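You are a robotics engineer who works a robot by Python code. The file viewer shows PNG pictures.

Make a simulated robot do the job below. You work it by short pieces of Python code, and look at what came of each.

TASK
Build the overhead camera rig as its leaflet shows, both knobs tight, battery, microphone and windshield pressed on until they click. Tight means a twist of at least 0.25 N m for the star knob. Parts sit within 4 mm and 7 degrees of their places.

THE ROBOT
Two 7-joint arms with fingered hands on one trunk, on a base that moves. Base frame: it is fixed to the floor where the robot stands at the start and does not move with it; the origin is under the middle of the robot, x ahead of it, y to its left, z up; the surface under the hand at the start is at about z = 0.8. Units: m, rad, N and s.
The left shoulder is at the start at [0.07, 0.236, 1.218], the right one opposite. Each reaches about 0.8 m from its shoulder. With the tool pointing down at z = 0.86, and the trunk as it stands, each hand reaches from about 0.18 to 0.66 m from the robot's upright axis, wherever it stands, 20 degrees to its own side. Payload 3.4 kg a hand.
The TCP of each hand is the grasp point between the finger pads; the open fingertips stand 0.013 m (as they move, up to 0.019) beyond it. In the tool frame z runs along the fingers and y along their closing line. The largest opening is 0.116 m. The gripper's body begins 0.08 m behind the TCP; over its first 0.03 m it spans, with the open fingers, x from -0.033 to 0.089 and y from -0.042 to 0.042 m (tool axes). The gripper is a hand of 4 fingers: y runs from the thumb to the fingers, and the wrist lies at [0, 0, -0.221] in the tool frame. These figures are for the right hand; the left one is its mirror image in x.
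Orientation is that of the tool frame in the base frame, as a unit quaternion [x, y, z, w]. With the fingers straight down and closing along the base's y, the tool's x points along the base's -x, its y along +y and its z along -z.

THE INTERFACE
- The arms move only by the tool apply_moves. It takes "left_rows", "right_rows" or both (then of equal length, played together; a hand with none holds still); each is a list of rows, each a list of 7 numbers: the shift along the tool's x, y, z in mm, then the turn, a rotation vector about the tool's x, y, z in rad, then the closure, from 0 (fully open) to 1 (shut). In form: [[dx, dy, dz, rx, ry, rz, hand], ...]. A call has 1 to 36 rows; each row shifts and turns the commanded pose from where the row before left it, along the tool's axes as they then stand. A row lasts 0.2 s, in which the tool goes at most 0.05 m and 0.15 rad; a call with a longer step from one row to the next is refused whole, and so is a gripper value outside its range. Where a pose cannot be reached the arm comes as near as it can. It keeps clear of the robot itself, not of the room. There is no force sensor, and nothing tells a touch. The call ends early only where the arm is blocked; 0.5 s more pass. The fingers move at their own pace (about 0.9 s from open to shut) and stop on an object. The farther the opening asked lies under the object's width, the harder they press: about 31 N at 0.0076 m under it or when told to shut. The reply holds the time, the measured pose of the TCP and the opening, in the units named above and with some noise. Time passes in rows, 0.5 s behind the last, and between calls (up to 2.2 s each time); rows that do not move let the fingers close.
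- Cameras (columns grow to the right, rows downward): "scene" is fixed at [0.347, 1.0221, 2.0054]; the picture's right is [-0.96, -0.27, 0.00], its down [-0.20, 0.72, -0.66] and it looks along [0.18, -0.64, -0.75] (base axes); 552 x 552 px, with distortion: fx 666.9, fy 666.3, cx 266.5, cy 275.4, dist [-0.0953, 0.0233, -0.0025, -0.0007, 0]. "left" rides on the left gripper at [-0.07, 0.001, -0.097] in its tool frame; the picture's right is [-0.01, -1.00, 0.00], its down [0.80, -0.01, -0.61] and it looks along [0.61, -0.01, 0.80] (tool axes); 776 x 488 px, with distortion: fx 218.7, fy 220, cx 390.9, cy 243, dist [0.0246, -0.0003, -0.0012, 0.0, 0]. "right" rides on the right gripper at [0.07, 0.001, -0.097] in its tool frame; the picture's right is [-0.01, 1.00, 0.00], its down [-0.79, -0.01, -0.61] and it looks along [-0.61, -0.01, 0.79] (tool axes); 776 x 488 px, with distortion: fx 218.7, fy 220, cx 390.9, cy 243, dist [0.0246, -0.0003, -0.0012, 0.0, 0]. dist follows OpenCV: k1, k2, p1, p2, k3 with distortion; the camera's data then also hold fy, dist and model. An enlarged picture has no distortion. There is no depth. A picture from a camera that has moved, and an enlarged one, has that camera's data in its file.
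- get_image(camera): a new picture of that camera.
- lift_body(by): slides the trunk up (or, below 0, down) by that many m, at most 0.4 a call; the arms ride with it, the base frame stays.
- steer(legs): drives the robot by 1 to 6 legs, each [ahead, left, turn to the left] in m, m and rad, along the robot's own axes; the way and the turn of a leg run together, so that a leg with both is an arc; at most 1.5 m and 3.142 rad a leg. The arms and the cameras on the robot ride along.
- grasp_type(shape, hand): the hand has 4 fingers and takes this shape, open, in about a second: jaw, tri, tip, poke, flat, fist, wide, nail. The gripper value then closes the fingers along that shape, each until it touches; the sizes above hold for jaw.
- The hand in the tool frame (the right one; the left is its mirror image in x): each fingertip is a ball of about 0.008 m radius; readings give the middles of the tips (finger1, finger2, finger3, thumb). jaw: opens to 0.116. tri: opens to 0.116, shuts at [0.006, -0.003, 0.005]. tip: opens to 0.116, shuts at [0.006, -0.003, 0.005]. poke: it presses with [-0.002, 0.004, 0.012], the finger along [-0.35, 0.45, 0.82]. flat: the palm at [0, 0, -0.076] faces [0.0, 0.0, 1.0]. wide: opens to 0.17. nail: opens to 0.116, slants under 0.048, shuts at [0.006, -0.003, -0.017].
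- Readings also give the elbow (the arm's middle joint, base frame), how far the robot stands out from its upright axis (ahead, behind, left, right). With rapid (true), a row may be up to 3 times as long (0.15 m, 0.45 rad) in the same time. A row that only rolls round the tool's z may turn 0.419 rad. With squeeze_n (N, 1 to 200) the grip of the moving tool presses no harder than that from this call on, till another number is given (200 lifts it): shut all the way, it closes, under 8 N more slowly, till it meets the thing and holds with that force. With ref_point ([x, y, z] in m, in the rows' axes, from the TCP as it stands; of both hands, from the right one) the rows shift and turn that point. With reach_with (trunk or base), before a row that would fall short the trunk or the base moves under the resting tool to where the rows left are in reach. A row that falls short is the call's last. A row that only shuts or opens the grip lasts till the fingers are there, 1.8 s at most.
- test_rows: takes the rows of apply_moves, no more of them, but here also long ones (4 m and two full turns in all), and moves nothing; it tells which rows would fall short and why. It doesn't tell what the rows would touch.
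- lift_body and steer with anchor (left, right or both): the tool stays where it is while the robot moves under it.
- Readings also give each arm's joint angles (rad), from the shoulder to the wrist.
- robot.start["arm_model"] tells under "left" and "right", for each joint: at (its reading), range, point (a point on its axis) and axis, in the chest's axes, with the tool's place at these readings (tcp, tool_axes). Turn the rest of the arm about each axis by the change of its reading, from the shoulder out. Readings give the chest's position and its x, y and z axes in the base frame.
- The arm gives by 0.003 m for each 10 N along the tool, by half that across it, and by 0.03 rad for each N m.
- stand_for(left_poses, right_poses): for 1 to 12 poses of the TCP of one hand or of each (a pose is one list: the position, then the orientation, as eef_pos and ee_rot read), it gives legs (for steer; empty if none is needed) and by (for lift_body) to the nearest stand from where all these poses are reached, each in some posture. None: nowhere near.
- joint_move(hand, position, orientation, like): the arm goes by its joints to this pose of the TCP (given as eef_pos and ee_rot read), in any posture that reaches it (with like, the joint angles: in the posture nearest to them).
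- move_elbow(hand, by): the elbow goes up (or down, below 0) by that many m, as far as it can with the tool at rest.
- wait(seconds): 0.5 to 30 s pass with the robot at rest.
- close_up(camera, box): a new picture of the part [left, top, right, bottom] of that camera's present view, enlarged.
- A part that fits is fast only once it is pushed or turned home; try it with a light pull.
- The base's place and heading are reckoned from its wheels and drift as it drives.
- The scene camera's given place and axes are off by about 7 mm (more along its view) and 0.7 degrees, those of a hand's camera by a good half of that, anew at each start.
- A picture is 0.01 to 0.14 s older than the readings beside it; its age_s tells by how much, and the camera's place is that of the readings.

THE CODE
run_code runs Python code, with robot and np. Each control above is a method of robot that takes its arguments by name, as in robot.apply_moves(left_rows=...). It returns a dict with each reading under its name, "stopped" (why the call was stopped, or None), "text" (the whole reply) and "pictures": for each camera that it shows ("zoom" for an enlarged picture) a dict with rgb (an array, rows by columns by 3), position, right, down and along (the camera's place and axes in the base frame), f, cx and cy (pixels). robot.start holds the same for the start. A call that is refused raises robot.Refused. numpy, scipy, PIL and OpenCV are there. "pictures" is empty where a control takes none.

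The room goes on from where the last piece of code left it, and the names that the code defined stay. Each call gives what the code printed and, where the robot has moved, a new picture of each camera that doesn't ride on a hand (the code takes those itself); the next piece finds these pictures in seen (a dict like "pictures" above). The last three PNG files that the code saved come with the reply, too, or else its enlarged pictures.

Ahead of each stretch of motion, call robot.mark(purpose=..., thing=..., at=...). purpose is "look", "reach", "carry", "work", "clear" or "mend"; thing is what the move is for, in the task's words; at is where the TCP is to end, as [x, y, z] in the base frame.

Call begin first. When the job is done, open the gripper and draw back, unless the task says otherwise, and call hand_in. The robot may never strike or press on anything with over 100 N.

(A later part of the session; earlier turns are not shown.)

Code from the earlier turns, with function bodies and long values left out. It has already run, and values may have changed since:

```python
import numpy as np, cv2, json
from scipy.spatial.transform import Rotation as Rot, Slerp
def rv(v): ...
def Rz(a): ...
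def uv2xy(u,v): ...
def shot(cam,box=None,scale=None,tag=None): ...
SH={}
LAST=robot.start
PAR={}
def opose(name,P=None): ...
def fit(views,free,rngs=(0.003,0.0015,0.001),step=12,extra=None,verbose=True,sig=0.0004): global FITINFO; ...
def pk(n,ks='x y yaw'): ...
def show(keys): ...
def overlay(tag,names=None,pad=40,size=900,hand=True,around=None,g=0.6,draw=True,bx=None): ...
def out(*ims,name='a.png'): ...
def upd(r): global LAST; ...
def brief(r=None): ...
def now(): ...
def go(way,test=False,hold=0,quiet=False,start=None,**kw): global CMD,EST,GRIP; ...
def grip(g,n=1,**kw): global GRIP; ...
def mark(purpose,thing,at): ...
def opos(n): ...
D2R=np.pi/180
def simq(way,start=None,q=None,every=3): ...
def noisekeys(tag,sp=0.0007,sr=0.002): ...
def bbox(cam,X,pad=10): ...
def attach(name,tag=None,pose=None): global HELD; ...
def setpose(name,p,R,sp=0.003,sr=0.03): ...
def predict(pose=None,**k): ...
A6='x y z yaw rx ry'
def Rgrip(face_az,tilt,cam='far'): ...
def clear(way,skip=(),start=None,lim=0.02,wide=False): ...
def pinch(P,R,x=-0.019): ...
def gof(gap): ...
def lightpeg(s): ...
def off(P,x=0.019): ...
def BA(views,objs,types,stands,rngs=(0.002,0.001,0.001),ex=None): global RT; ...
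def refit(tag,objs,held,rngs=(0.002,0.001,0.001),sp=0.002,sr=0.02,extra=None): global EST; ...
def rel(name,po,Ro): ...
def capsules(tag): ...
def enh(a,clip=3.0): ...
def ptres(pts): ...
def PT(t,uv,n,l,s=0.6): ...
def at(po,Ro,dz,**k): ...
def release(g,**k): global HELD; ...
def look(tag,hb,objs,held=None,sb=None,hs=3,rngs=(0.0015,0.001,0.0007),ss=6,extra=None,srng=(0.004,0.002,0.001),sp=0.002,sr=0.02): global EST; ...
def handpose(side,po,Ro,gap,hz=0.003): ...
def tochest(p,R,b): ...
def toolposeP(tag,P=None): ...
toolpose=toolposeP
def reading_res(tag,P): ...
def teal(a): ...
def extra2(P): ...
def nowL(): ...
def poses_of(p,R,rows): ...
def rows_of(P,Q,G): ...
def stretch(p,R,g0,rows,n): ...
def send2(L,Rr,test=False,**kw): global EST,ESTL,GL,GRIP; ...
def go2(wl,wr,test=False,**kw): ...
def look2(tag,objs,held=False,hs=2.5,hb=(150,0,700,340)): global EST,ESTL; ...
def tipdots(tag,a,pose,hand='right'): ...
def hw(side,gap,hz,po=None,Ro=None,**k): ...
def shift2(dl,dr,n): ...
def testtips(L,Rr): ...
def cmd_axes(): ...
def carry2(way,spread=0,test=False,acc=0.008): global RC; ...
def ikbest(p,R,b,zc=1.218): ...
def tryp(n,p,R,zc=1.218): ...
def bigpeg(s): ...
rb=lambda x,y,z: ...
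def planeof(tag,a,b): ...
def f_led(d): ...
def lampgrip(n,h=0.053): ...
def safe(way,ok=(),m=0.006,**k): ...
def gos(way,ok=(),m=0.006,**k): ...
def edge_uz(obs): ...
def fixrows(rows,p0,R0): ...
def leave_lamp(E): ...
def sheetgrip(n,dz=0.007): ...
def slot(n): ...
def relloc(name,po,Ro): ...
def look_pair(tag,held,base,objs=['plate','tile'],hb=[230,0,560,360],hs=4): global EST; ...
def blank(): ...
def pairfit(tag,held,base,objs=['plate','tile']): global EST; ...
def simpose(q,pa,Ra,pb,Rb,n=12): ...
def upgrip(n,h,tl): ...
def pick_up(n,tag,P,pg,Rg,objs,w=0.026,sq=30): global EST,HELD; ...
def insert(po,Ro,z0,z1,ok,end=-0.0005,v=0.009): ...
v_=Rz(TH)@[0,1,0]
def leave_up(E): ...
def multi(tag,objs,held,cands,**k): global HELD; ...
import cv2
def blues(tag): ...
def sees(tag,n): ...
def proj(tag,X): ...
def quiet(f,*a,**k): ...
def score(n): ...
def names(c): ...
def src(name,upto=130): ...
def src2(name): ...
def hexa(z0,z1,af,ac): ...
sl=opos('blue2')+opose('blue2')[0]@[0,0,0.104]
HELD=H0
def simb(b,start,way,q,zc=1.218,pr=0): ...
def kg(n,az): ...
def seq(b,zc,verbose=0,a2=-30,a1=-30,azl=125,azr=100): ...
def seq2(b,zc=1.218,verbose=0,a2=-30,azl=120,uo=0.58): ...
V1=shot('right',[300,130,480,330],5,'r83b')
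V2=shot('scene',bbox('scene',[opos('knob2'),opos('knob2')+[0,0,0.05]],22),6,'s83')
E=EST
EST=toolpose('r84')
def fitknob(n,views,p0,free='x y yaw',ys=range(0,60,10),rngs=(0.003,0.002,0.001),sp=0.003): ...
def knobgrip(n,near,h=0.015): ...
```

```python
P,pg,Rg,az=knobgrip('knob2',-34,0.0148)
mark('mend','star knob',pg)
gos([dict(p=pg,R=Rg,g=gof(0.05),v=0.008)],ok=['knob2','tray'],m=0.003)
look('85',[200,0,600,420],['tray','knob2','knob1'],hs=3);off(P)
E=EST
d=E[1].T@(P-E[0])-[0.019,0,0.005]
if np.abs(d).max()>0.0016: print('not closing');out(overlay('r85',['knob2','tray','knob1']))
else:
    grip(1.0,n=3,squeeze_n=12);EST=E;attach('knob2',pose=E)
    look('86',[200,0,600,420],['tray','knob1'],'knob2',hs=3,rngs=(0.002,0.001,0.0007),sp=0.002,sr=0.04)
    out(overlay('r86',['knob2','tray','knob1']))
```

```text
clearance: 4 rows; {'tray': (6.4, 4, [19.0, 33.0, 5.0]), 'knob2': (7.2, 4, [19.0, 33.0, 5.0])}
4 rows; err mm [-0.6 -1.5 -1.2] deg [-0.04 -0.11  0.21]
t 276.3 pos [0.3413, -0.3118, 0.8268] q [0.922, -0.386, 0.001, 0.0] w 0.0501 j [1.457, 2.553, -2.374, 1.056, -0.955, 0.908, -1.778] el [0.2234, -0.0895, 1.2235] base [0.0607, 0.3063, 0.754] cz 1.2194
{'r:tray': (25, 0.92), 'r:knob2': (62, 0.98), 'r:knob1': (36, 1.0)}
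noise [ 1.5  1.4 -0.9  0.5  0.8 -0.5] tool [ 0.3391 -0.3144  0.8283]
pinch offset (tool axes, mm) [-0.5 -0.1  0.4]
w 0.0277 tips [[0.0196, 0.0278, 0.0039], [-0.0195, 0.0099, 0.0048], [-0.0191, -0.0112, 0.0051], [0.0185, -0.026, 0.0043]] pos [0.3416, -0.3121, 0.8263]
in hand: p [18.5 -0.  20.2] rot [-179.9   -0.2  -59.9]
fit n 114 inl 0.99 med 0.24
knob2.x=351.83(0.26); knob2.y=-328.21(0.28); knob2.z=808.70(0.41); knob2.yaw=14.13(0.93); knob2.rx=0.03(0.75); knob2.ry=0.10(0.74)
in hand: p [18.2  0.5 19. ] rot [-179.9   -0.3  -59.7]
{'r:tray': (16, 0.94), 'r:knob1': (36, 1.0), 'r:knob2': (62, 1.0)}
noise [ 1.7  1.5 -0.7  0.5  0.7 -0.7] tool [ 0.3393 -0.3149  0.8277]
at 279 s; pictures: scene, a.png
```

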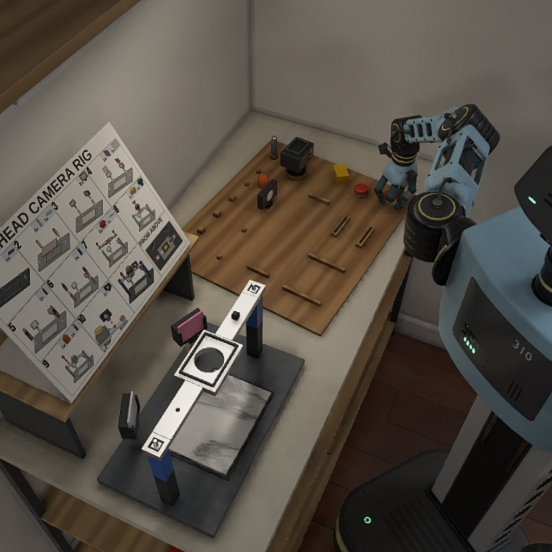

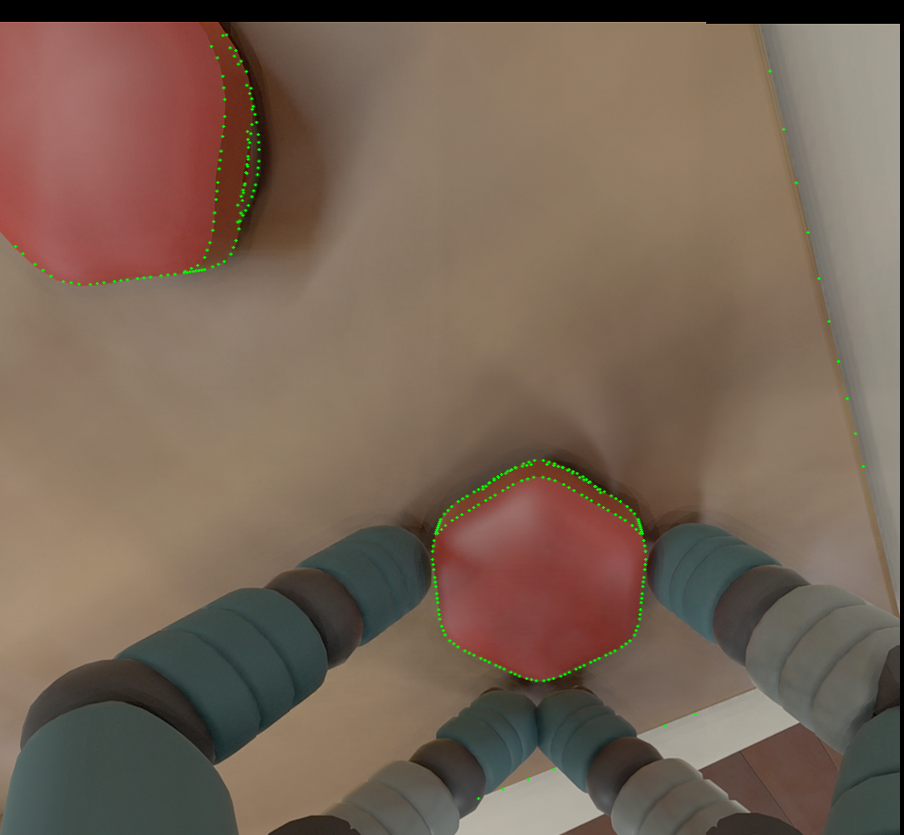

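```python
mark('carry','star knob',sl+[0,0,0.03])
E=EST
gos([dict(p=E[0]+[0.004,0,0.02],v=0.006)],ok=['knob2','tray','held-tray'],m=0.002)
print(LAST['right_fingertips'])
look('87',[200,0,600,420],['tray','knob1'],'knob2',hs=3,rngs=(0.003,0.002,0.001,0.0007),sp=0.002,sr=0.04)
out(overlay('r87',['knob2','tray','knob1']))
```

```text
clearance: 4 rows; {'tray': (7.6, 1, [-19.0, 8.0, 5.0]), 'held-tray': (2.2, 1, '')}
4 rows; err mm [-0.7 -0.3 -0.6] deg [0.08 0.14 0.04]
t 280.1 pos [0.3456, -0.3114, 0.8471] q [0.923, -0.386, 0.0, -0.001] w 0.0199 j [1.396, 2.562, -2.33, 1.1, -0.941, 0.925, -1.765] el [0.2227, -0.0879, 1.2365] base [0.0607, 0.3063, 0.754] cz 1.2194
[[0.0185, 0.0248, 0.0034], [-0.0197, 0.0051, 0.0049], [-0.0196, -0.0057, 0.0051], [0.0187, -0.0254, 0.0052]]
fit n 123 inl 0.98 med 0.26
knob2.x=355.00(0.26); knob2.y=-326.66(0.28); knob2.z=828.01(0.41); knob2.yaw=13.95(0.93); knob2.rx=-0.44(0.74); knob2.ry=0.53(0.75)
in hand: p [16.9  0.1 19.6] rot [179.7  -0.7 -59.5]
{'r:tray': (18, 0.89), 'r:knob1': (42, 1.0), 'r:knob2': (63, 1.0)}
noise [ 0.9 -0.  -0.7  1.8 -0.3 -1.1] tool [ 0.3432 -0.3146  0.8476]
at 280 s; pictures: scene, a.png
```

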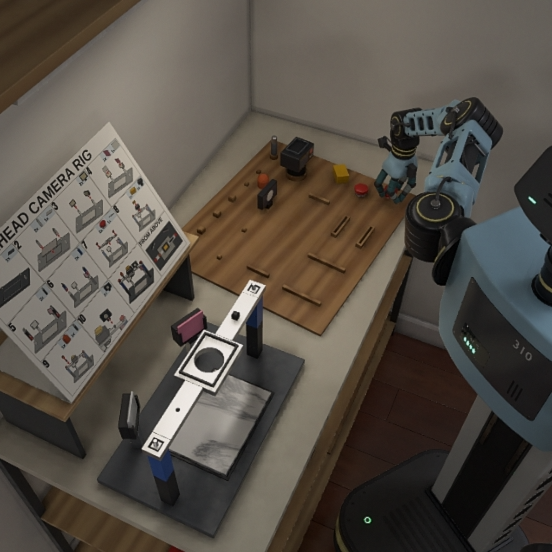

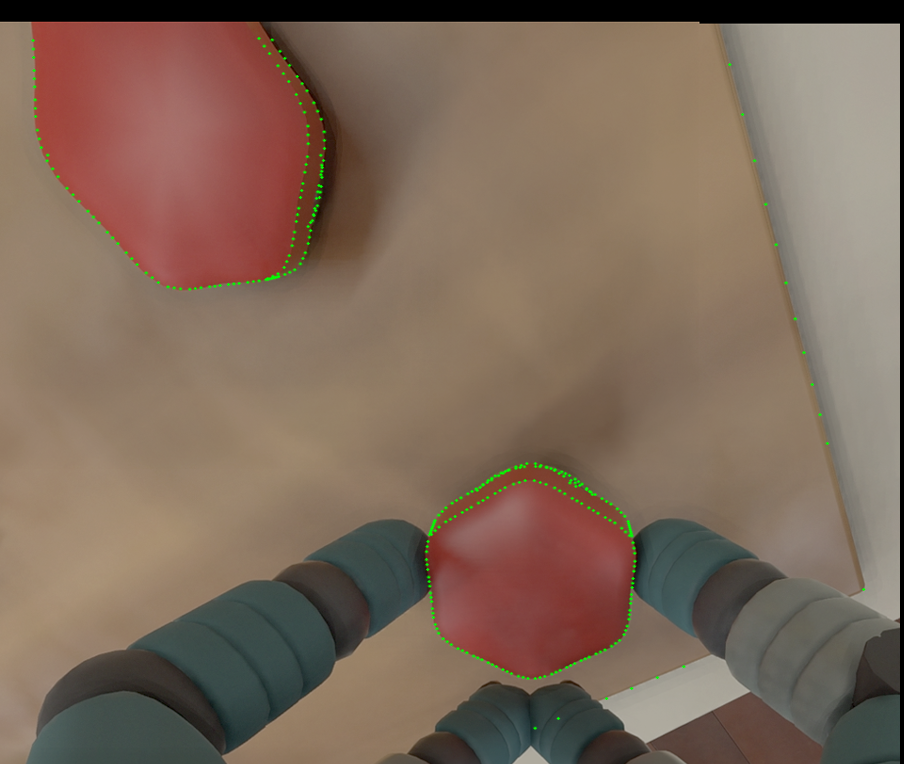

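```python
r=upd(robot.lift_body(by=0.10));EST=None;brief();print(LAST['right_fingertips'])
look('88',[200,0,600,420],['tray','knob1'],'knob2',hs=3,rngs=(0.003,0.002,0.001,0.0007),sp=0.002,sr=0.04,srng=(0.006,0.004,0.002,0.001))
out(overlay('r88',['knob2','tray','knob1','bat']))
```

```text
t 281.9 pos [0.3451, -0.3121, 0.9465] q [0.923, -0.386, 0.001, -0.002] w 0.0197 j [1.379, 2.56, -2.337, 1.108, -0.918, 0.918, -1.772] el [0.2274, -0.0892, 1.3378] base [0.0607, 0.3063, 0.754] cz 1.3161
[[0.0185, 0.0248, 0.0034], [-0.0197, 0.0051, 0.0049], [-0.0196, -0.0057, 0.0051], [0.0187, -0.0254, 0.0052]]
fit n 141 inl 0.97 med 0.26
knob2.x=354.94(0.31); knob2.y=-326.74(0.30); knob2.z=926.96(0.45); knob2.yaw=13.86(0.94); knob2.rx=-0.82(0.70); knob2.ry=-0.10(0.76)
in hand: p [17.3  0.  19.3] rot [179.1  -0.4 -59.5]
{'r:tray': (23, 0.96), 'r:knob1': (53, 0.96), 'r:knob2': (65, 0.98)}
noise [ 1.1 -1.  -0.1  1.1  0.  -1.5] tool [ 0.3428 -0.3144  0.9462]
at 282 s; pictures: scene, a.png
```

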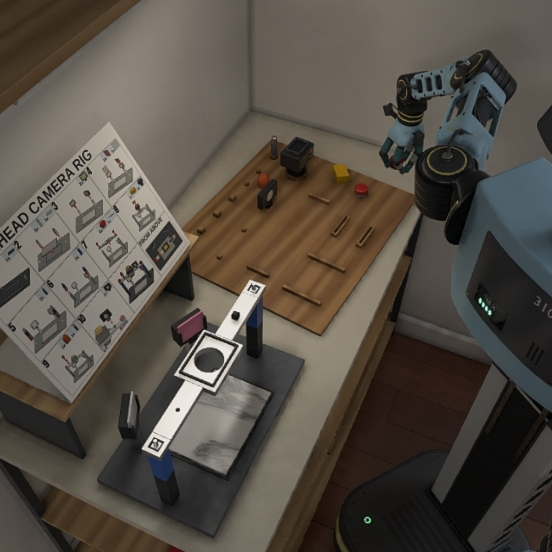

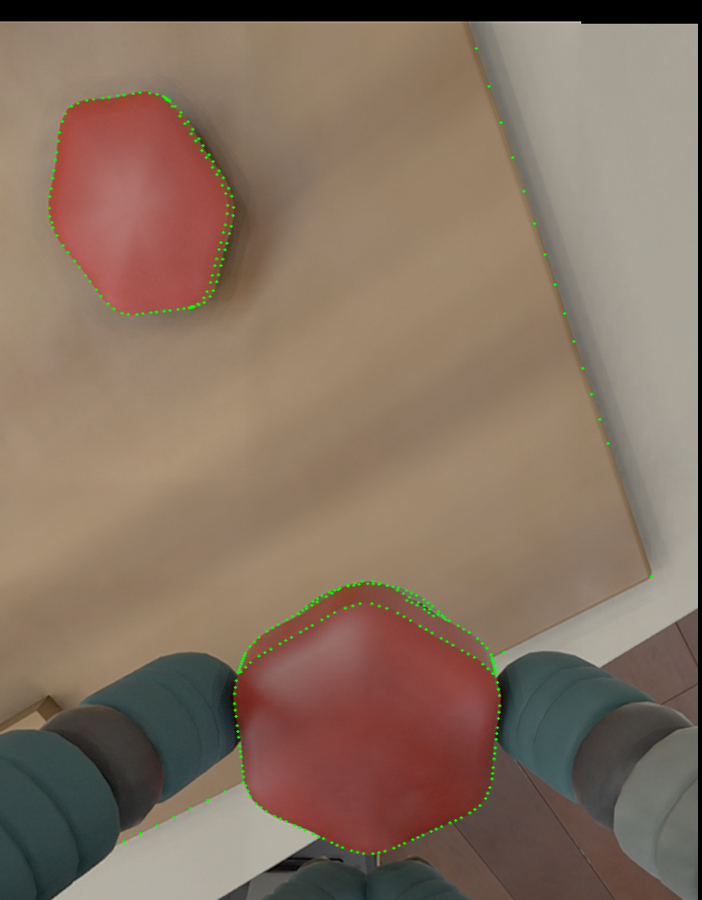

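```python
def kat(P,az,**k):
    # tool pose, tool straight down, for the held knob's bottom centre at P
    R=Rgrip(az*D2R,0);return dict(p=np.array(P)-R@HELD[1],R=R,**k)
fit({'s81':['blue1','blue2','bar']},pk('blue1',A6)+pk('blue2',A6)+pk('bar','x y yaw'),rngs=(0.0012,0.0007));show(pk('bar','x y yaw'))
sl=opos('blue2')+opose('blue2')[0]@[0,0,0.110];sr_=opos('blue1')+opose('blue1')[0]@[0,0,0.110];sl[2]=sr_[2]=1.0304;print(sl,sr_)
way=[dict(p=np.r_[uv2xy(0.56,-0.10),1.0],R=Rgrip(-5*D2R,0),v=0.04,r=0.08),dict(p=np.r_[uv2xy(0.545,0.25),1.10],R=Rgrip(65*D2R,0),v=0.042,r=0.08),kat(sl+[0,0,0.05]-0.05*v_,122,v=0.042,r=0.03),kat(sl+[0,0,0.028],132,v=0.02)]
simq(way)
mark('carry','star knob',kat(sl+[0,0,0.008],132)['p'])
gos(way,m=0.006)
look('89',[200,0,600,440],['plate','bar'],'knob2',sb=bbox('scene',[sl-[0,0,0.06],sl+[0,0,0.07]],28),hs=3,rngs=(0.003,0.002,0.001,0.0007),sp=0.002,sr=0.04,srng=(0.006,0.004,0.002,0.001))
print('knob vs stud',np.round(1000*(opos('knob2')-sl),1))
out(overlay('r89',['knob2','bar','plate','blue2']),overlay('s89',['knob2','bar','blue2']))
```

```text
fit n 962 inl 0.99 med 0.21
bar.x=600.12(0.04); bar.y=413.19(0.06); bar.yaw=-10.35(0.02)
[0.6319 0.5906 1.0304] [0.5678 0.2367 1.0304]
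3 [ 0.405 -0.276  0.964] [ 1.21  2.49 -2.23  1.32 -0.92  0.86 -1.77] el [ 0.25 -0.09  1.37] 0.0
6 [ 0.5   -0.213  0.992] [ 1.05  2.37 -1.99  1.48 -1.01  0.89 -1.81] el [ 0.29 -0.08  1.39] 0.0
9 [ 0.545 -0.116  1.023] [ 0.91  2.39 -1.73  1.77 -1.14  0.91 -1.83] el [ 0.3  -0.07  1.42] 0.0
12 [ 0.56  -0.003  1.056] [ 0.83  2.39 -1.46  2.06 -1.25  0.97 -1.82] el [ 0.31 -0.06  1.44] 0.0
15 [0.575 0.109 1.087] [ 0.78  2.24 -1.14  2.18 -1.31  1.14 -1.82] el [ 0.35 -0.06  1.43] 0.0
18 [0.591 0.228 1.1  ] [ 0.67  1.82 -0.76  2.13 -1.44  1.41 -1.78] el [ 0.44 -0.03  1.37] 0.0001
21 [0.608 0.35  1.1  ] [ 0.79  1.14 -0.63  1.89 -1.8   1.86 -1.91] el [0.51 0.08 1.24] 0.0002
24 [0.625 0.472 1.1  ] [ 1.08  0.7  -0.82  1.47 -2.01  1.92 -2.25] el [0.53 0.2  1.23] 0.0001
27 [0.637 0.55  1.09 ] [ 1.24  0.42 -0.94  1.05 -2.09  1.82 -2.57] el [0.51 0.28 1.25] 0.0
29 [0.643 0.578 1.078] [ 1.3   0.29 -0.98  0.81 -2.11  1.74 -2.73] el [0.5  0.32 1.26] 0.0001
clearance: 29 rows; {'held-blue2': (15.5, 29, ''), 'blue2': (18.1, 29, [19.0, 8.0, 5.0])}
drift fix [ 0.3 -0.2 -3.8]
29 rows; err mm [-0.   0.2 -1. ] deg [-0.48  0.34  0.06]
t 289.1 pos [0.6443, 0.5825, 1.0767] q [0.405, 0.914, -0.005, -0.001] w 0.0201 j [1.344, 0.361, -1.122, 0.878, -1.97, 1.712, -2.683] el [0.5106, 0.309, 1.2692] base [0.0607, 0.3063, 0.754] cz 1.3174
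fit n 559 inl 0.95 med 0.3
knob2.x=635.41(0.33); knob2.y=588.92(0.29); knob2.z=1058.99(0.42); knob2.yaw=-168.58(1.04); knob2.rx=-3.41(0.75); knob2.ry=-2.09(0.95)
in hand: p [16.1 -0.  18. ] rot [-176.5   -1.9  -59.5]
{'r:plate': (325, 0.96), 'r:bar': (162, 0.98), 'r:knob2': (57, 0.84), 's:knob2': (15, 0.73)}
noise [ 1.1  3.7 -0.4  2.5 -0.6  0.9] tool [0.6463 0.5771 1.0769]
knob vs stud [ 3.5 -1.7 28.6]
at 289 s; pictures: scene, a.png
```

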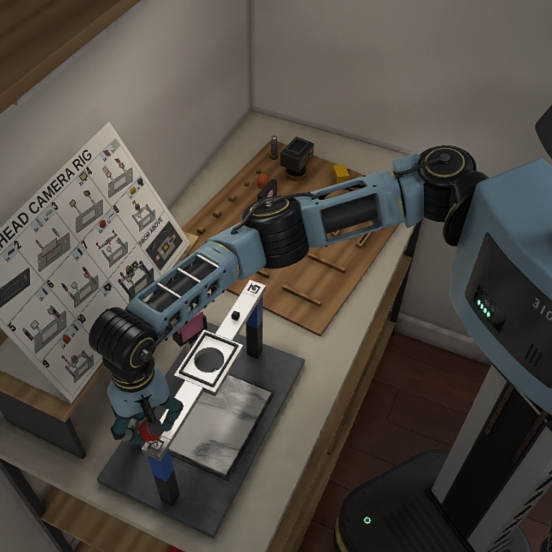

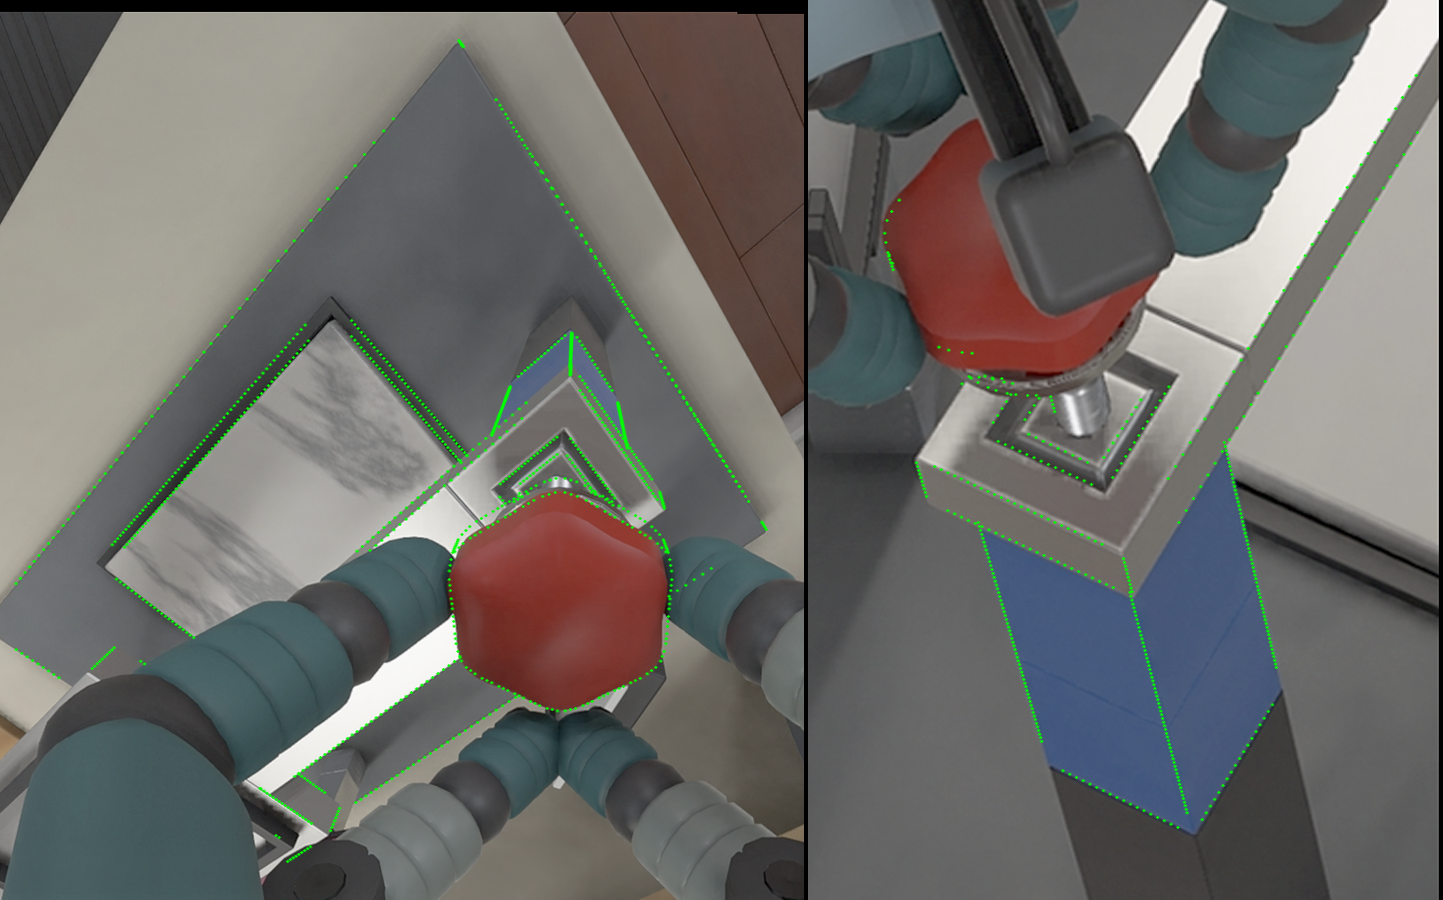

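```python
HELD=('knob2',np.array([0.0171,0.0,0.0194]),Rot.from_euler('xyz',[179.6,-0.5,-59.5],degrees=True).as_matrix())
fit({'r89':['plate','bar','blue2','tile']},noisekeys('r89'),extra=lambda P:reading_res('r89',P)*0.7,rngs=(0.002,0.001,0.0007));print(FITINFO['blocks'])
predict(toolpose('r89'),sp=0.0007,sr=0.012)
a=overlay('r89',['knob2'],pad=60,size=600)
fit({'r89':['knob2'],'s89':['knob2']},pk('knob2',A6),rngs=(0.001,0.0006),step=6);print(FITINFO['blocks']);attach('knob2','r89');EST=toolpose('r89');print(EST[0])
print('knob vs stud',np.round(1000*(opos('knob2')-sl),1))
c=lambda t:cv2.resize(SH[t]['rgb'][640:1060,380:800],(600,600),interpolation=cv2.INTER_CUBIC)
out(a,enh(c('r88')),enh(c('r89')))
```

```text
fit n 659 inl 0.96 med 0.3
{('r89', 'plate'): (325, 0.97), ('r89', 'bar'): (161, 0.98), ('r89', 'blue2'): (97, 0.95), ('r89', 'tile'): (76, 0.89)}
fit n 171 inl 0.7 med 0.48
{('r89', 'knob2'): (143, 0.63), ('s89', 'knob2'): (28, 0.71)}
in hand: p [17.4 -0.1 19. ] rot [-179.8   -0.5  -59.8]
[0.6464 0.577  1.0768]
knob vs stud [ 2.6 -0.9 27.4]
at 289 s; pictures: a.png
```

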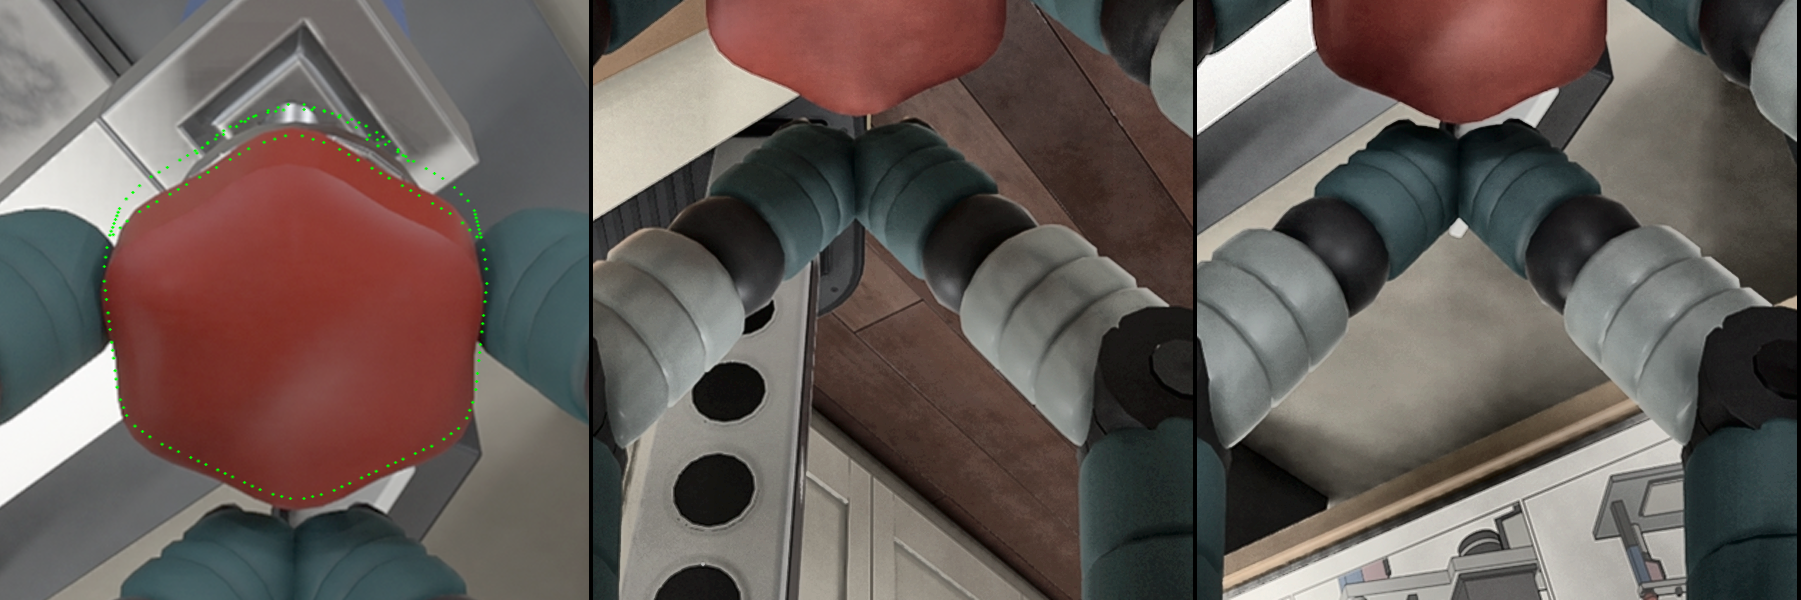

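```python
def heldfit(tag,n,cands,views=None,sp=0.002,sr=0.06,rngs=(0.0012,0.0008,0.0005)):
    global HELD,EST
    H=HELD;out_=[];views=views or ['r'+tag]+(['s'+tag] if 's'+tag in SH else [])
    for dp,dr in cands:
        HELD=(H[0],H[1]+np.array(dp),rv(dr)@H[2]);predict(toolpose('r'+tag),sp=sp,sr=sr)
        quiet(fit,{t:[n] for t in views},pk(n,A6),rngs=rngs,step=6);quiet(attach,n,'r'+tag)
        out_.append((score(n),HELD))
    out_.sort(key=lambda x:-x[0])
    for s,h in out_[:4]: print(round(s,3),np.round(h[1]*1000,1),np.round(Rot.from_matrix(h[2]).as_euler('xyz',degrees=True),1),'axis',np.round(np.degrees(h[2][:2,2]),1))
    HELD=out_[0][1];EST=toolpose('r'+tag);predict(EST,sp=sp,sr=sr)
heldfit('89','knob2',[([dx,0,dz],[0,a,0]) for dx in (-0.003,-0.0015,0) for dz in (-0.001,0.001) for a in (-0.12,-0.06,0,0.06)])
print('knob vs stud',np.round(1000*(opos('knob2')-sl),1))
out(overlay('r89',['knob2'],pad=60,size=800),overlay('s89',['knob2'],pad=60,size=800,hand=False))
```

```text
0.991 [16.  -0.2 19.5] [177.2   1.3 -60.7] axis [-3.1 -0.2]
0.991 [16.3 -0.1 19.2] [176.7   1.  -60.9] axis [-3.4 -0.7]
0.983 [15.9 -0.4 19.6] [177.8   1.6 -60.6] axis [-2.7  0.3]
0.974 [15.1 -0.1 20.1] [178.5   0.2 -60.4] axis [-1.4 -0.5]
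knob vs stud [ 3.5 -1.9 27. ]
at 289 s; pictures: a.png
```

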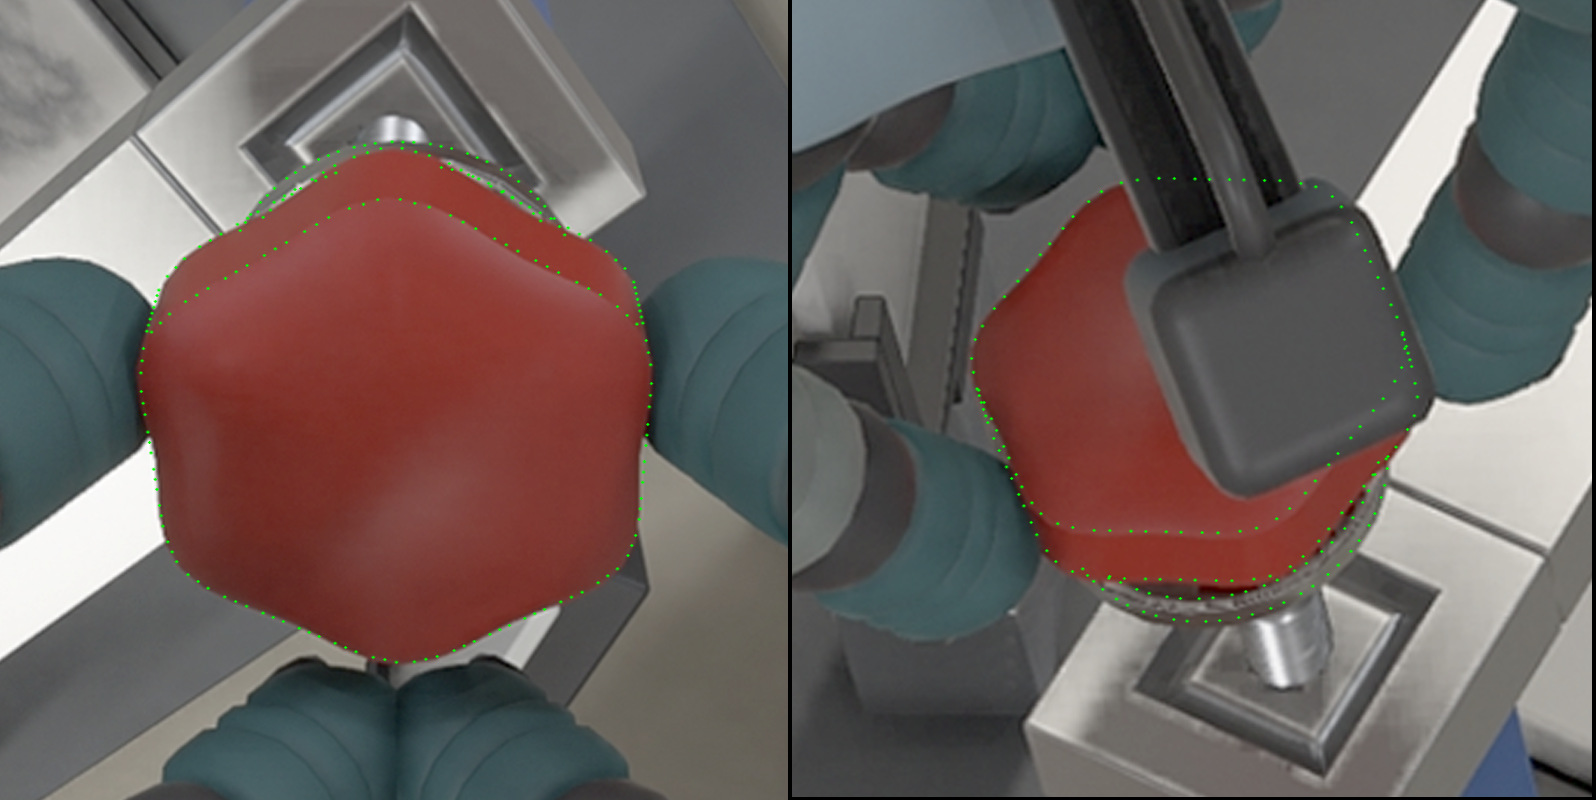

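```python
for s_,tg in ((sl,'s81'),(sr_,'s81')):
    uv=proj(tg,s_+[0,0,0.014])[0];x,y=uv.astype(int);a=SH[tg]['rgb'][y-22:y+22,x-22:x+22].astype(float).mean(2)
    m=(a>0.93*a.max()).astype(np.uint8);n_,lab,st_,cen=cv2.connectedComponentsWithStats(m);k=1+np.argmin(np.linalg.norm(cen[1:]-22,axis=1)+100*(st_[1:,4]<60));c_=cen[k]+[x-22,y-22]
    zs=np.arange(0.008,0.02,0.0002);d=[np.linalg.norm(proj(tg,s_+[0,0,z])[0]-c_) for z in zs];print('stud top',zs[np.argmin(d)],min(d),st_[k])
gos([kat(sl+[0,0,0.020],132,v=0.005,r=0.002),kat(sl+[0,0,0.0165],132,v=0.003)],ok=['held-blue2','blue2'],m=0.003)
look('90',[200,0,600,440],['plate','bar','blue2'],sb=bbox('scene',[sl-[0,0,0.06],sl+[0,0,0.07]],28),hs=3)
heldfit('90','knob2',[([dx,0,0],[0,a,0]) for dx in (-0.001,0) for a in (-0.04,0,0.04)])
print('knob vs stud',np.round(1000*(opos('knob2')-sl),1))
out(overlay('r90',['knob2','bar','blue2'],around=[opos('knob2')],pad=200,size=800),overlay('s90',['knob2','bar'],around=[opos('knob2')],pad=130,size=800,hand=False))
```

```text
stud top 0.013600000000000015 0.6073910480440798 [13 14 21 20 73]
stud top 0.014400000000000017 7.733433704295857 [15 22  1  1  1]
clearance: 3 rows; {'blue2': (7.2, 3, [19.0, -8.0, 5.0]), 'held-blue2': (10.6, 3, ''), 'held-bar': (15.9, 3, '')}
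3 rows; err mm [-2.  -0.1 -0.2] deg [ 0.22 -0.35 -0.04]
t 290.0 pos [0.6417, 0.5833, 1.0662] q [0.406, 0.914, 0.003, 0.002] w 0.0201 j [1.319, 0.37, -1.126, 0.911, -1.976, 1.689, -2.66] el [0.5074, 0.3069, 1.2636] base [0.0607, 0.3063, 0.754] cz 1.3173
{'r:plate': (319, 0.98), 'r:bar': (145, 0.89), 'r:blue2': (112, 0.87)}
noise [ 0.2  2.3 -2.1  2.7 -0.7 -0.6] tool [0.6423 0.5793 1.0677]
0.992 [16.1 -0.1 19.4] [177.1   1.1 -60.6] axis [-3.1 -0.4]
0.987 [16.1 -0.2 19.4] [177.1   1.3 -60.6] axis [-3.2 -0.2]
0.982 [16.  -0.2 19.4] [177.2   1.4 -60.6] axis [-3.1 -0.1]
0.973 [15.1 -0.2 20.2] [178.6   0.5 -60.3] axis [-1.5 -0.3]
knob vs stud [-0.4  0.6 17.9]
at 290 s; pictures: scene, a.png
```

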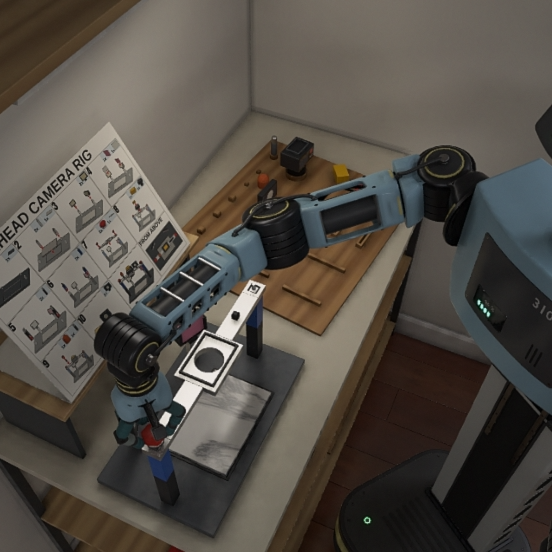

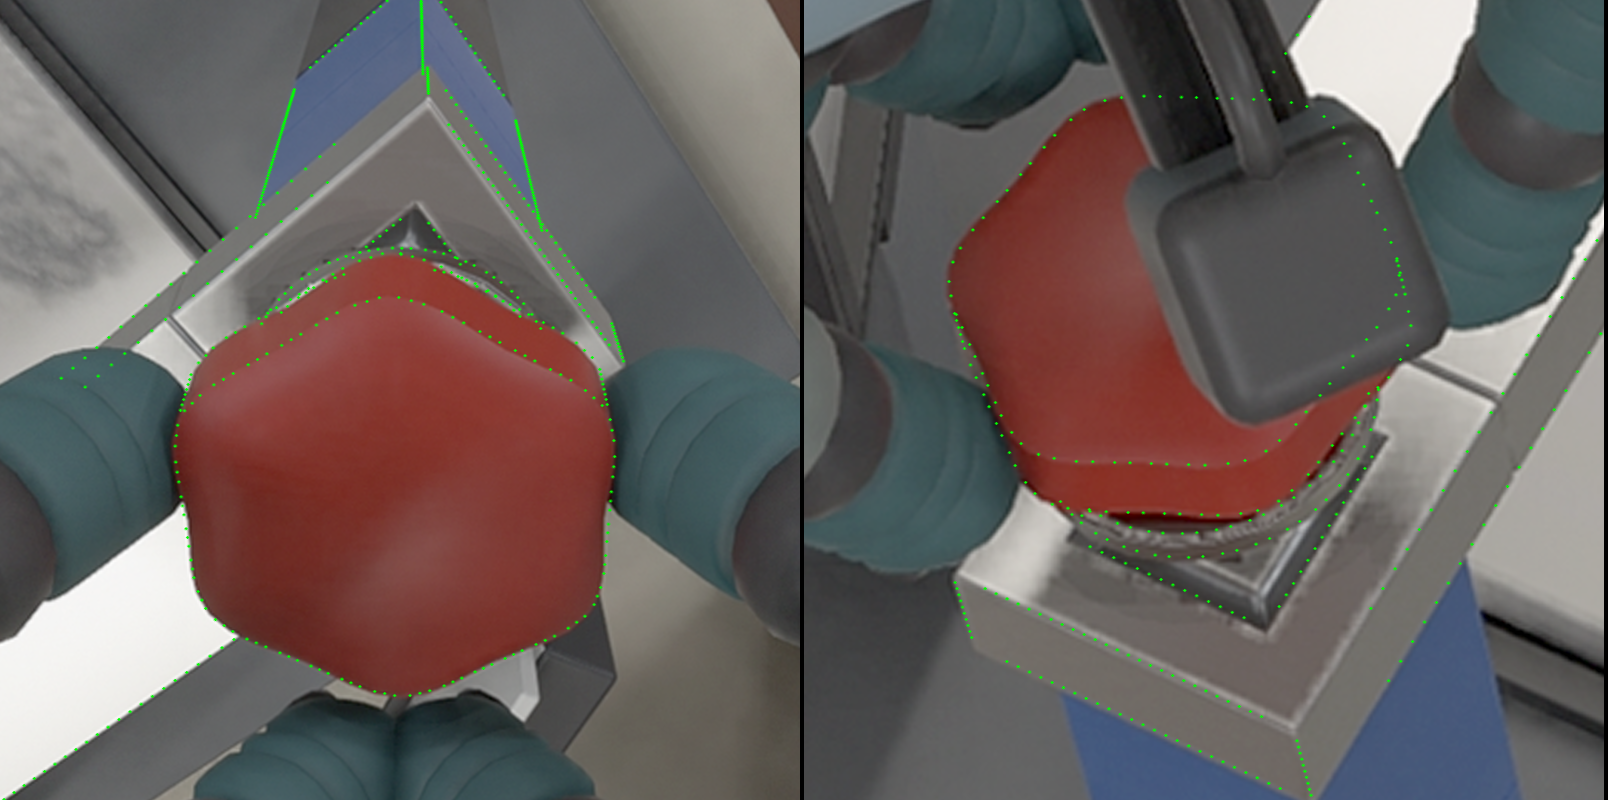

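```python
def klook(tag,n,s,objs,cands=None,show_=True):
    look(tag,[200,0,600,440],objs,sb=bbox('scene',[s-[0,0,0.06],s+[0,0,0.07]],28),hs=3,srng=(0.003,0.002,0.001))
    heldfit(tag,n,cands or [([0,0,dz],[0,a,0]) for dz in (-0.003,-0.0015,0) for a in (-0.04,0,0.04)])
    print('knob vs stud',np.round(1000*(opos(n)-s),1),'yaw',round(np.degrees(PAR[n+'.yaw']),1),'tips',LAST['right_fingertips'])
    if show_: out(overlay('r'+tag,[n]+objs[1:],around=[opos(n)],pad=200,size=800),overlay('s'+tag,[n,'bar'],around=[opos(n)],pad=130,size=800,hand=False))
gos([kat(sl+[0,0,0.0145],132,v=0.003,r=0.001),kat(sl+[0,0,0.008],132,v=0.003)],ok=['held-blue2','blue2','held-bar'],m=0.003)
klook('91','knob2',sl,['plate','bar','blue2'])
```

```text
clearance: 4 rows; {'blue2': (-0.6, 4, [19.0, -8.0, 5.0]), 'held-blue2': (10.0, 1, ''), 'held-bar': (7.3, 4, ''), 'bar': (14.1, 4, [19.0, 8.0, 5.0])}
4 rows; err mm [-1.9  0.7 -0.9] deg [ 0.12 -0.3  -0.04]
t 291.4 pos [0.6418, 0.584, 1.0569] q [0.406, 0.914, 0.002, 0.002] w 0.0201 j [1.306, 0.37, -1.131, 0.904, -1.977, 1.669, -2.665] el [0.5062, 0.306, 1.262] base [0.0607, 0.3063, 0.754] cz 1.3173
{'r:plate': (316, 0.95), 'r:bar': (131, 0.85), 'r:blue2': (103, 0.95)}
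noise [ 1.   0.9 -1.   2.2  0.4  0. ] tool [0.6427 0.579  1.0576]
0.992 [16.4 -0.1 19.3] [175.9   1.3 -60.2] axis [-4.2 -0.9]
0.983 [16.3 -0.2 19.3] [176.1   1.5 -60.1] axis [-4.2 -0.7]
0.983 [16.4 -0.2 19.3] [176.    1.5 -60.1] axis [-4.2 -0.6]
0.978 [15.6 -0.1 19.9] [177.3   0.7 -60.1] axis [-2.7 -0.8]
knob vs stud [-0.3  0.6  8. ] yaw -168.0 tips [[0.0189, 0.0243, 0.0038], [-0.0197, 0.0051, 0.0049], [-0.0196, -0.0057, 0.0051], [0.0195, -0.0239, 0.0038]]
at 291 s; pictures: scene, a.png
```

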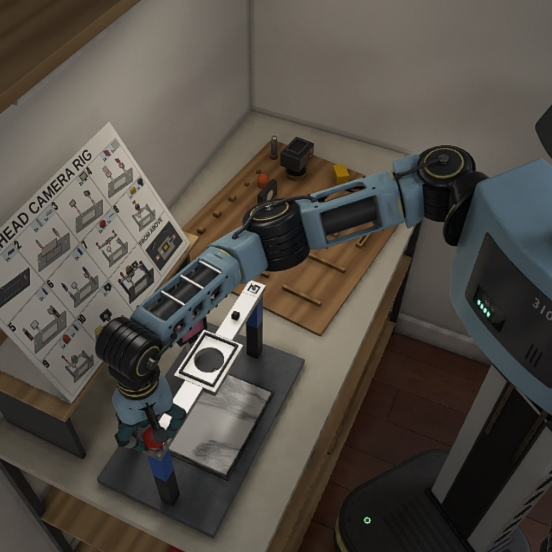

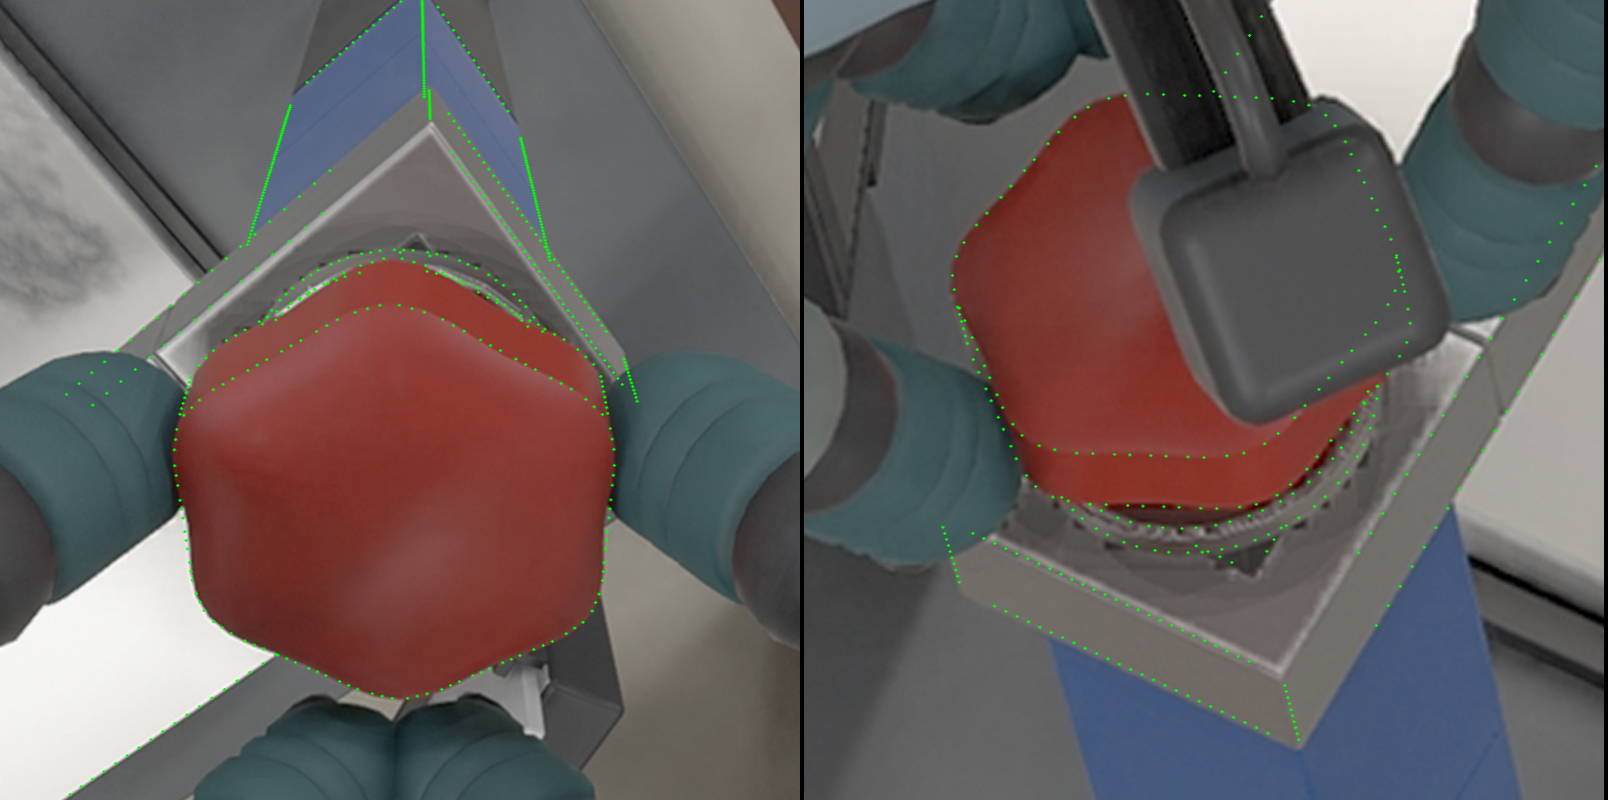

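```python
gos([kat(sl+[0,0,0.002],132,v=0.002)],ok=['held-blue2','blue2','held-bar'],m=0.003)
klook('92','knob2',sl,['plate','bar','blue2'],[([dx,0,dz],[0,a,0]) for dz in (-0.003,-0.0015,0) for dx,a in ((0,0),(-0.001,0.07),(0,0.07),(0,-0.04))])
```

```text
clearance: 3 rows; {'blue2': (-4.0, 3, [19.0, -8.0, 5.0]), 'held-blue2': (4.8, 3, ''), 'bar': (7.9, 3, [19.0, 8.0, 5.0]), 'held-bar': (1.1, 3, '')}
3 rows; err mm [-2.4 -0.5  0.9] deg [-0.3  -0.12  0.32]
t 292.6 pos [0.6414, 0.5825, 1.0526] q [0.403, 0.915, -0.002, 0.002] w 0.021 j [1.304, 0.36, -1.14, 0.885, -1.981, 1.663, -2.681] el [0.5073, 0.3075, 1.2575] base [0.0607, 0.3063, 0.754] cz 1.3173
{'r:plate': (327, 0.96), 'r:bar': (129, 0.93), 'r:blue2': (108, 0.95)}
noise [ 0.7  1.9 -0.7  1.7  0.5  0.7] tool [0.6419 0.5792 1.0533]
0.992 [15.5  0.4 16.9] [179.    0.4 -60.4] axis [-1.1 -0.1]
0.991 [15.4  0.3 16.9] [179.1   0.6 -60.3] axis [-1.   0.1]
0.991 [15.6  0.4 16.9] [178.9   0.6 -60.3] axis [-1.3 -0. ]
0.949 [15.7  0.4 16.8] [178.2   0.8 -60.3] axis [-2.  -0.2]
knob vs stud [-0.1  0.1  6. ] yaw -167.2 tips [[0.0189, 0.0243, 0.0038], [-0.0197, 0.0051, 0.0049], [-0.0196, -0.0057, 0.0051], [0.0191, -0.023, 0.0037]]
at 293 s; pictures: scene, a.png
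```

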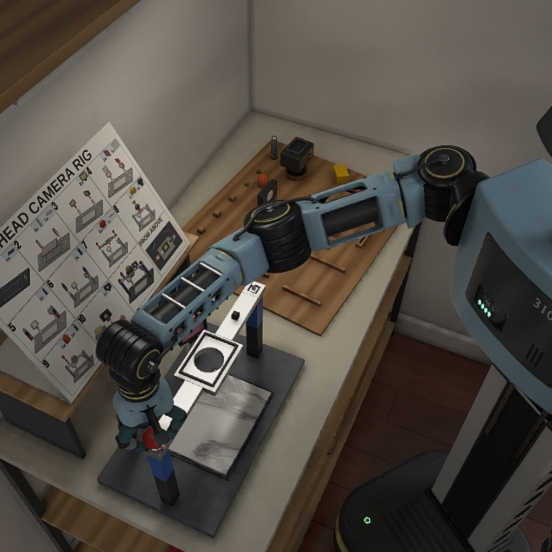

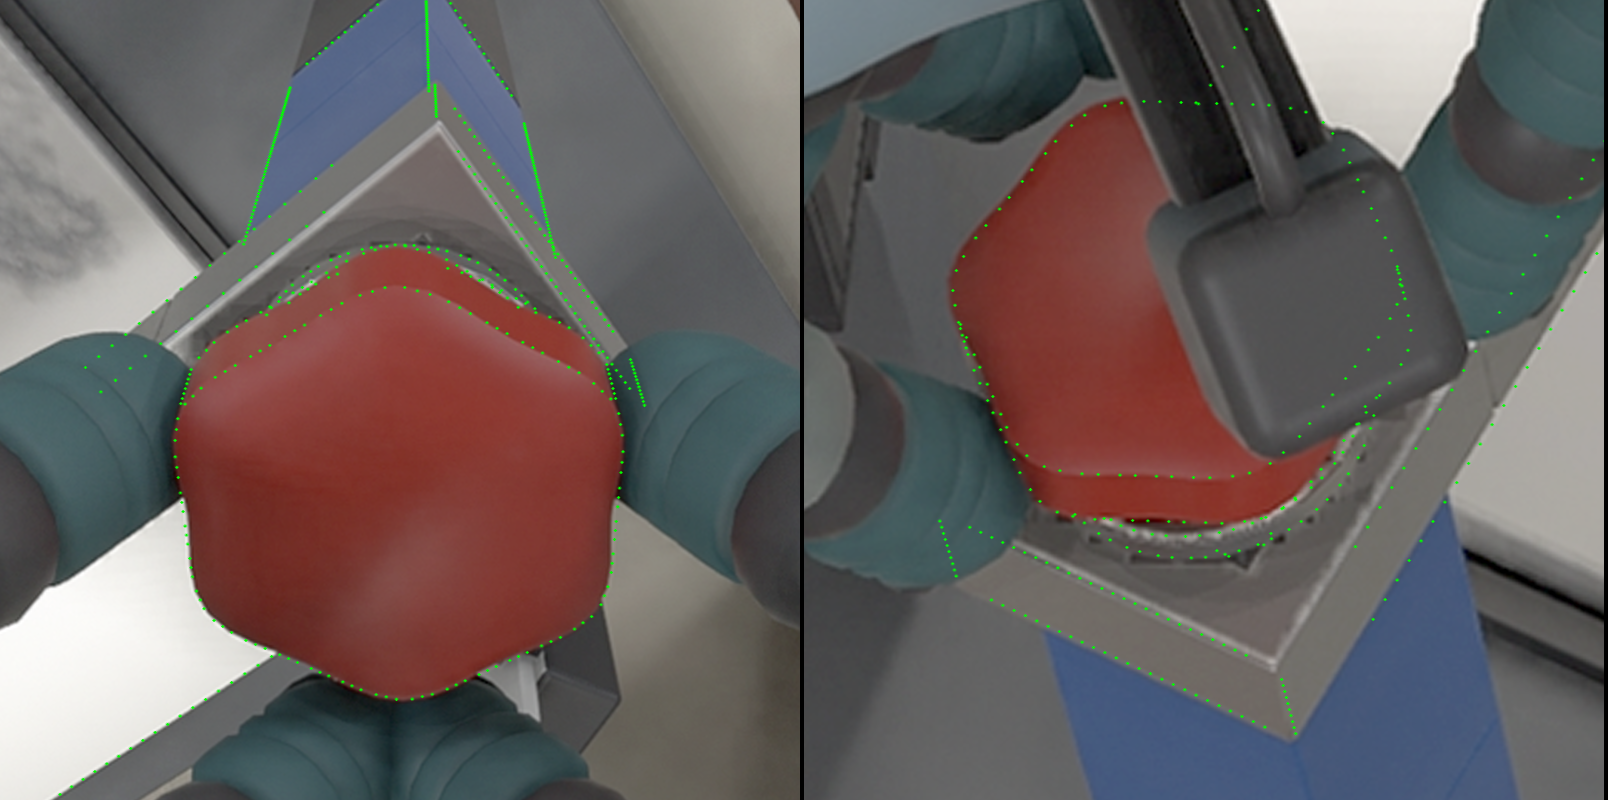

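```python
def roll_rows(ang,g,w=0.3,dz=0):
    n=max(1,int(np.ceil(abs(ang)/w+1.2)));p=np.ones(n)
    if n>=5: p[0]=p[-1]=0.35;p[1]=p[-2]=0.8
    elif n>=3: p[0]=p[-1]=0.6
    p=p/p.sum();return [[0,0,float(dz*1000*x),0,0,float(ang*x),g] for x in p]
def axis_in_tool(s,h=0.016):
    p,R=now();return [float(x) for x in R.T@(s+[0,0,h]-p)]
ref=axis_in_tool(sl,0.02);print(ref)
rows=roll_rows(np.radians(300),1.0)
print(len(rows),max(r[5] for r in rows))
try: print(robot.test_rows(right_rows=rows,ref_point=ref)['text'][:500])
except Exception as e: print('ERR',e)
print([l for l in LAST['text'].split('\n') if 'allow' in l]);blank()
```

```text
[0.015215336651413834, 0.0003537930358149517, 0.002827444332028645]
19 0.3026582517909242
every row is in reach
right fingertips at the last pose, as now bent (base frame): [[0.623, 0.616, 1.047], [0.665, 0.606, 1.046], [0.667, 0.595, 1.046], [0.634, 0.57, 1.047]]
["right joints allow a turn about the tool's z of: [5.934, -0.349]"]
at 293 s; pictures: scene, a.png
```

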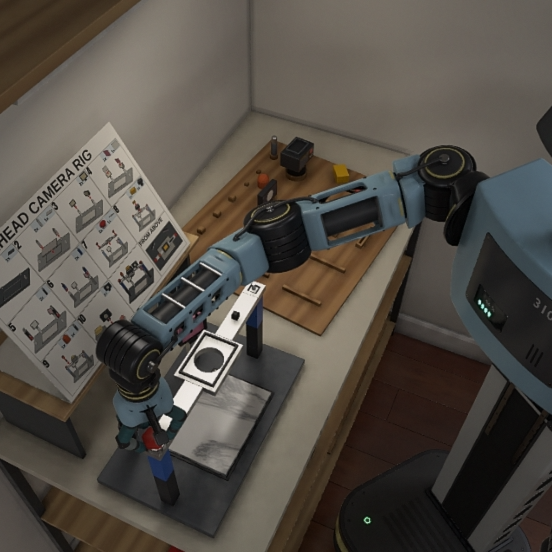

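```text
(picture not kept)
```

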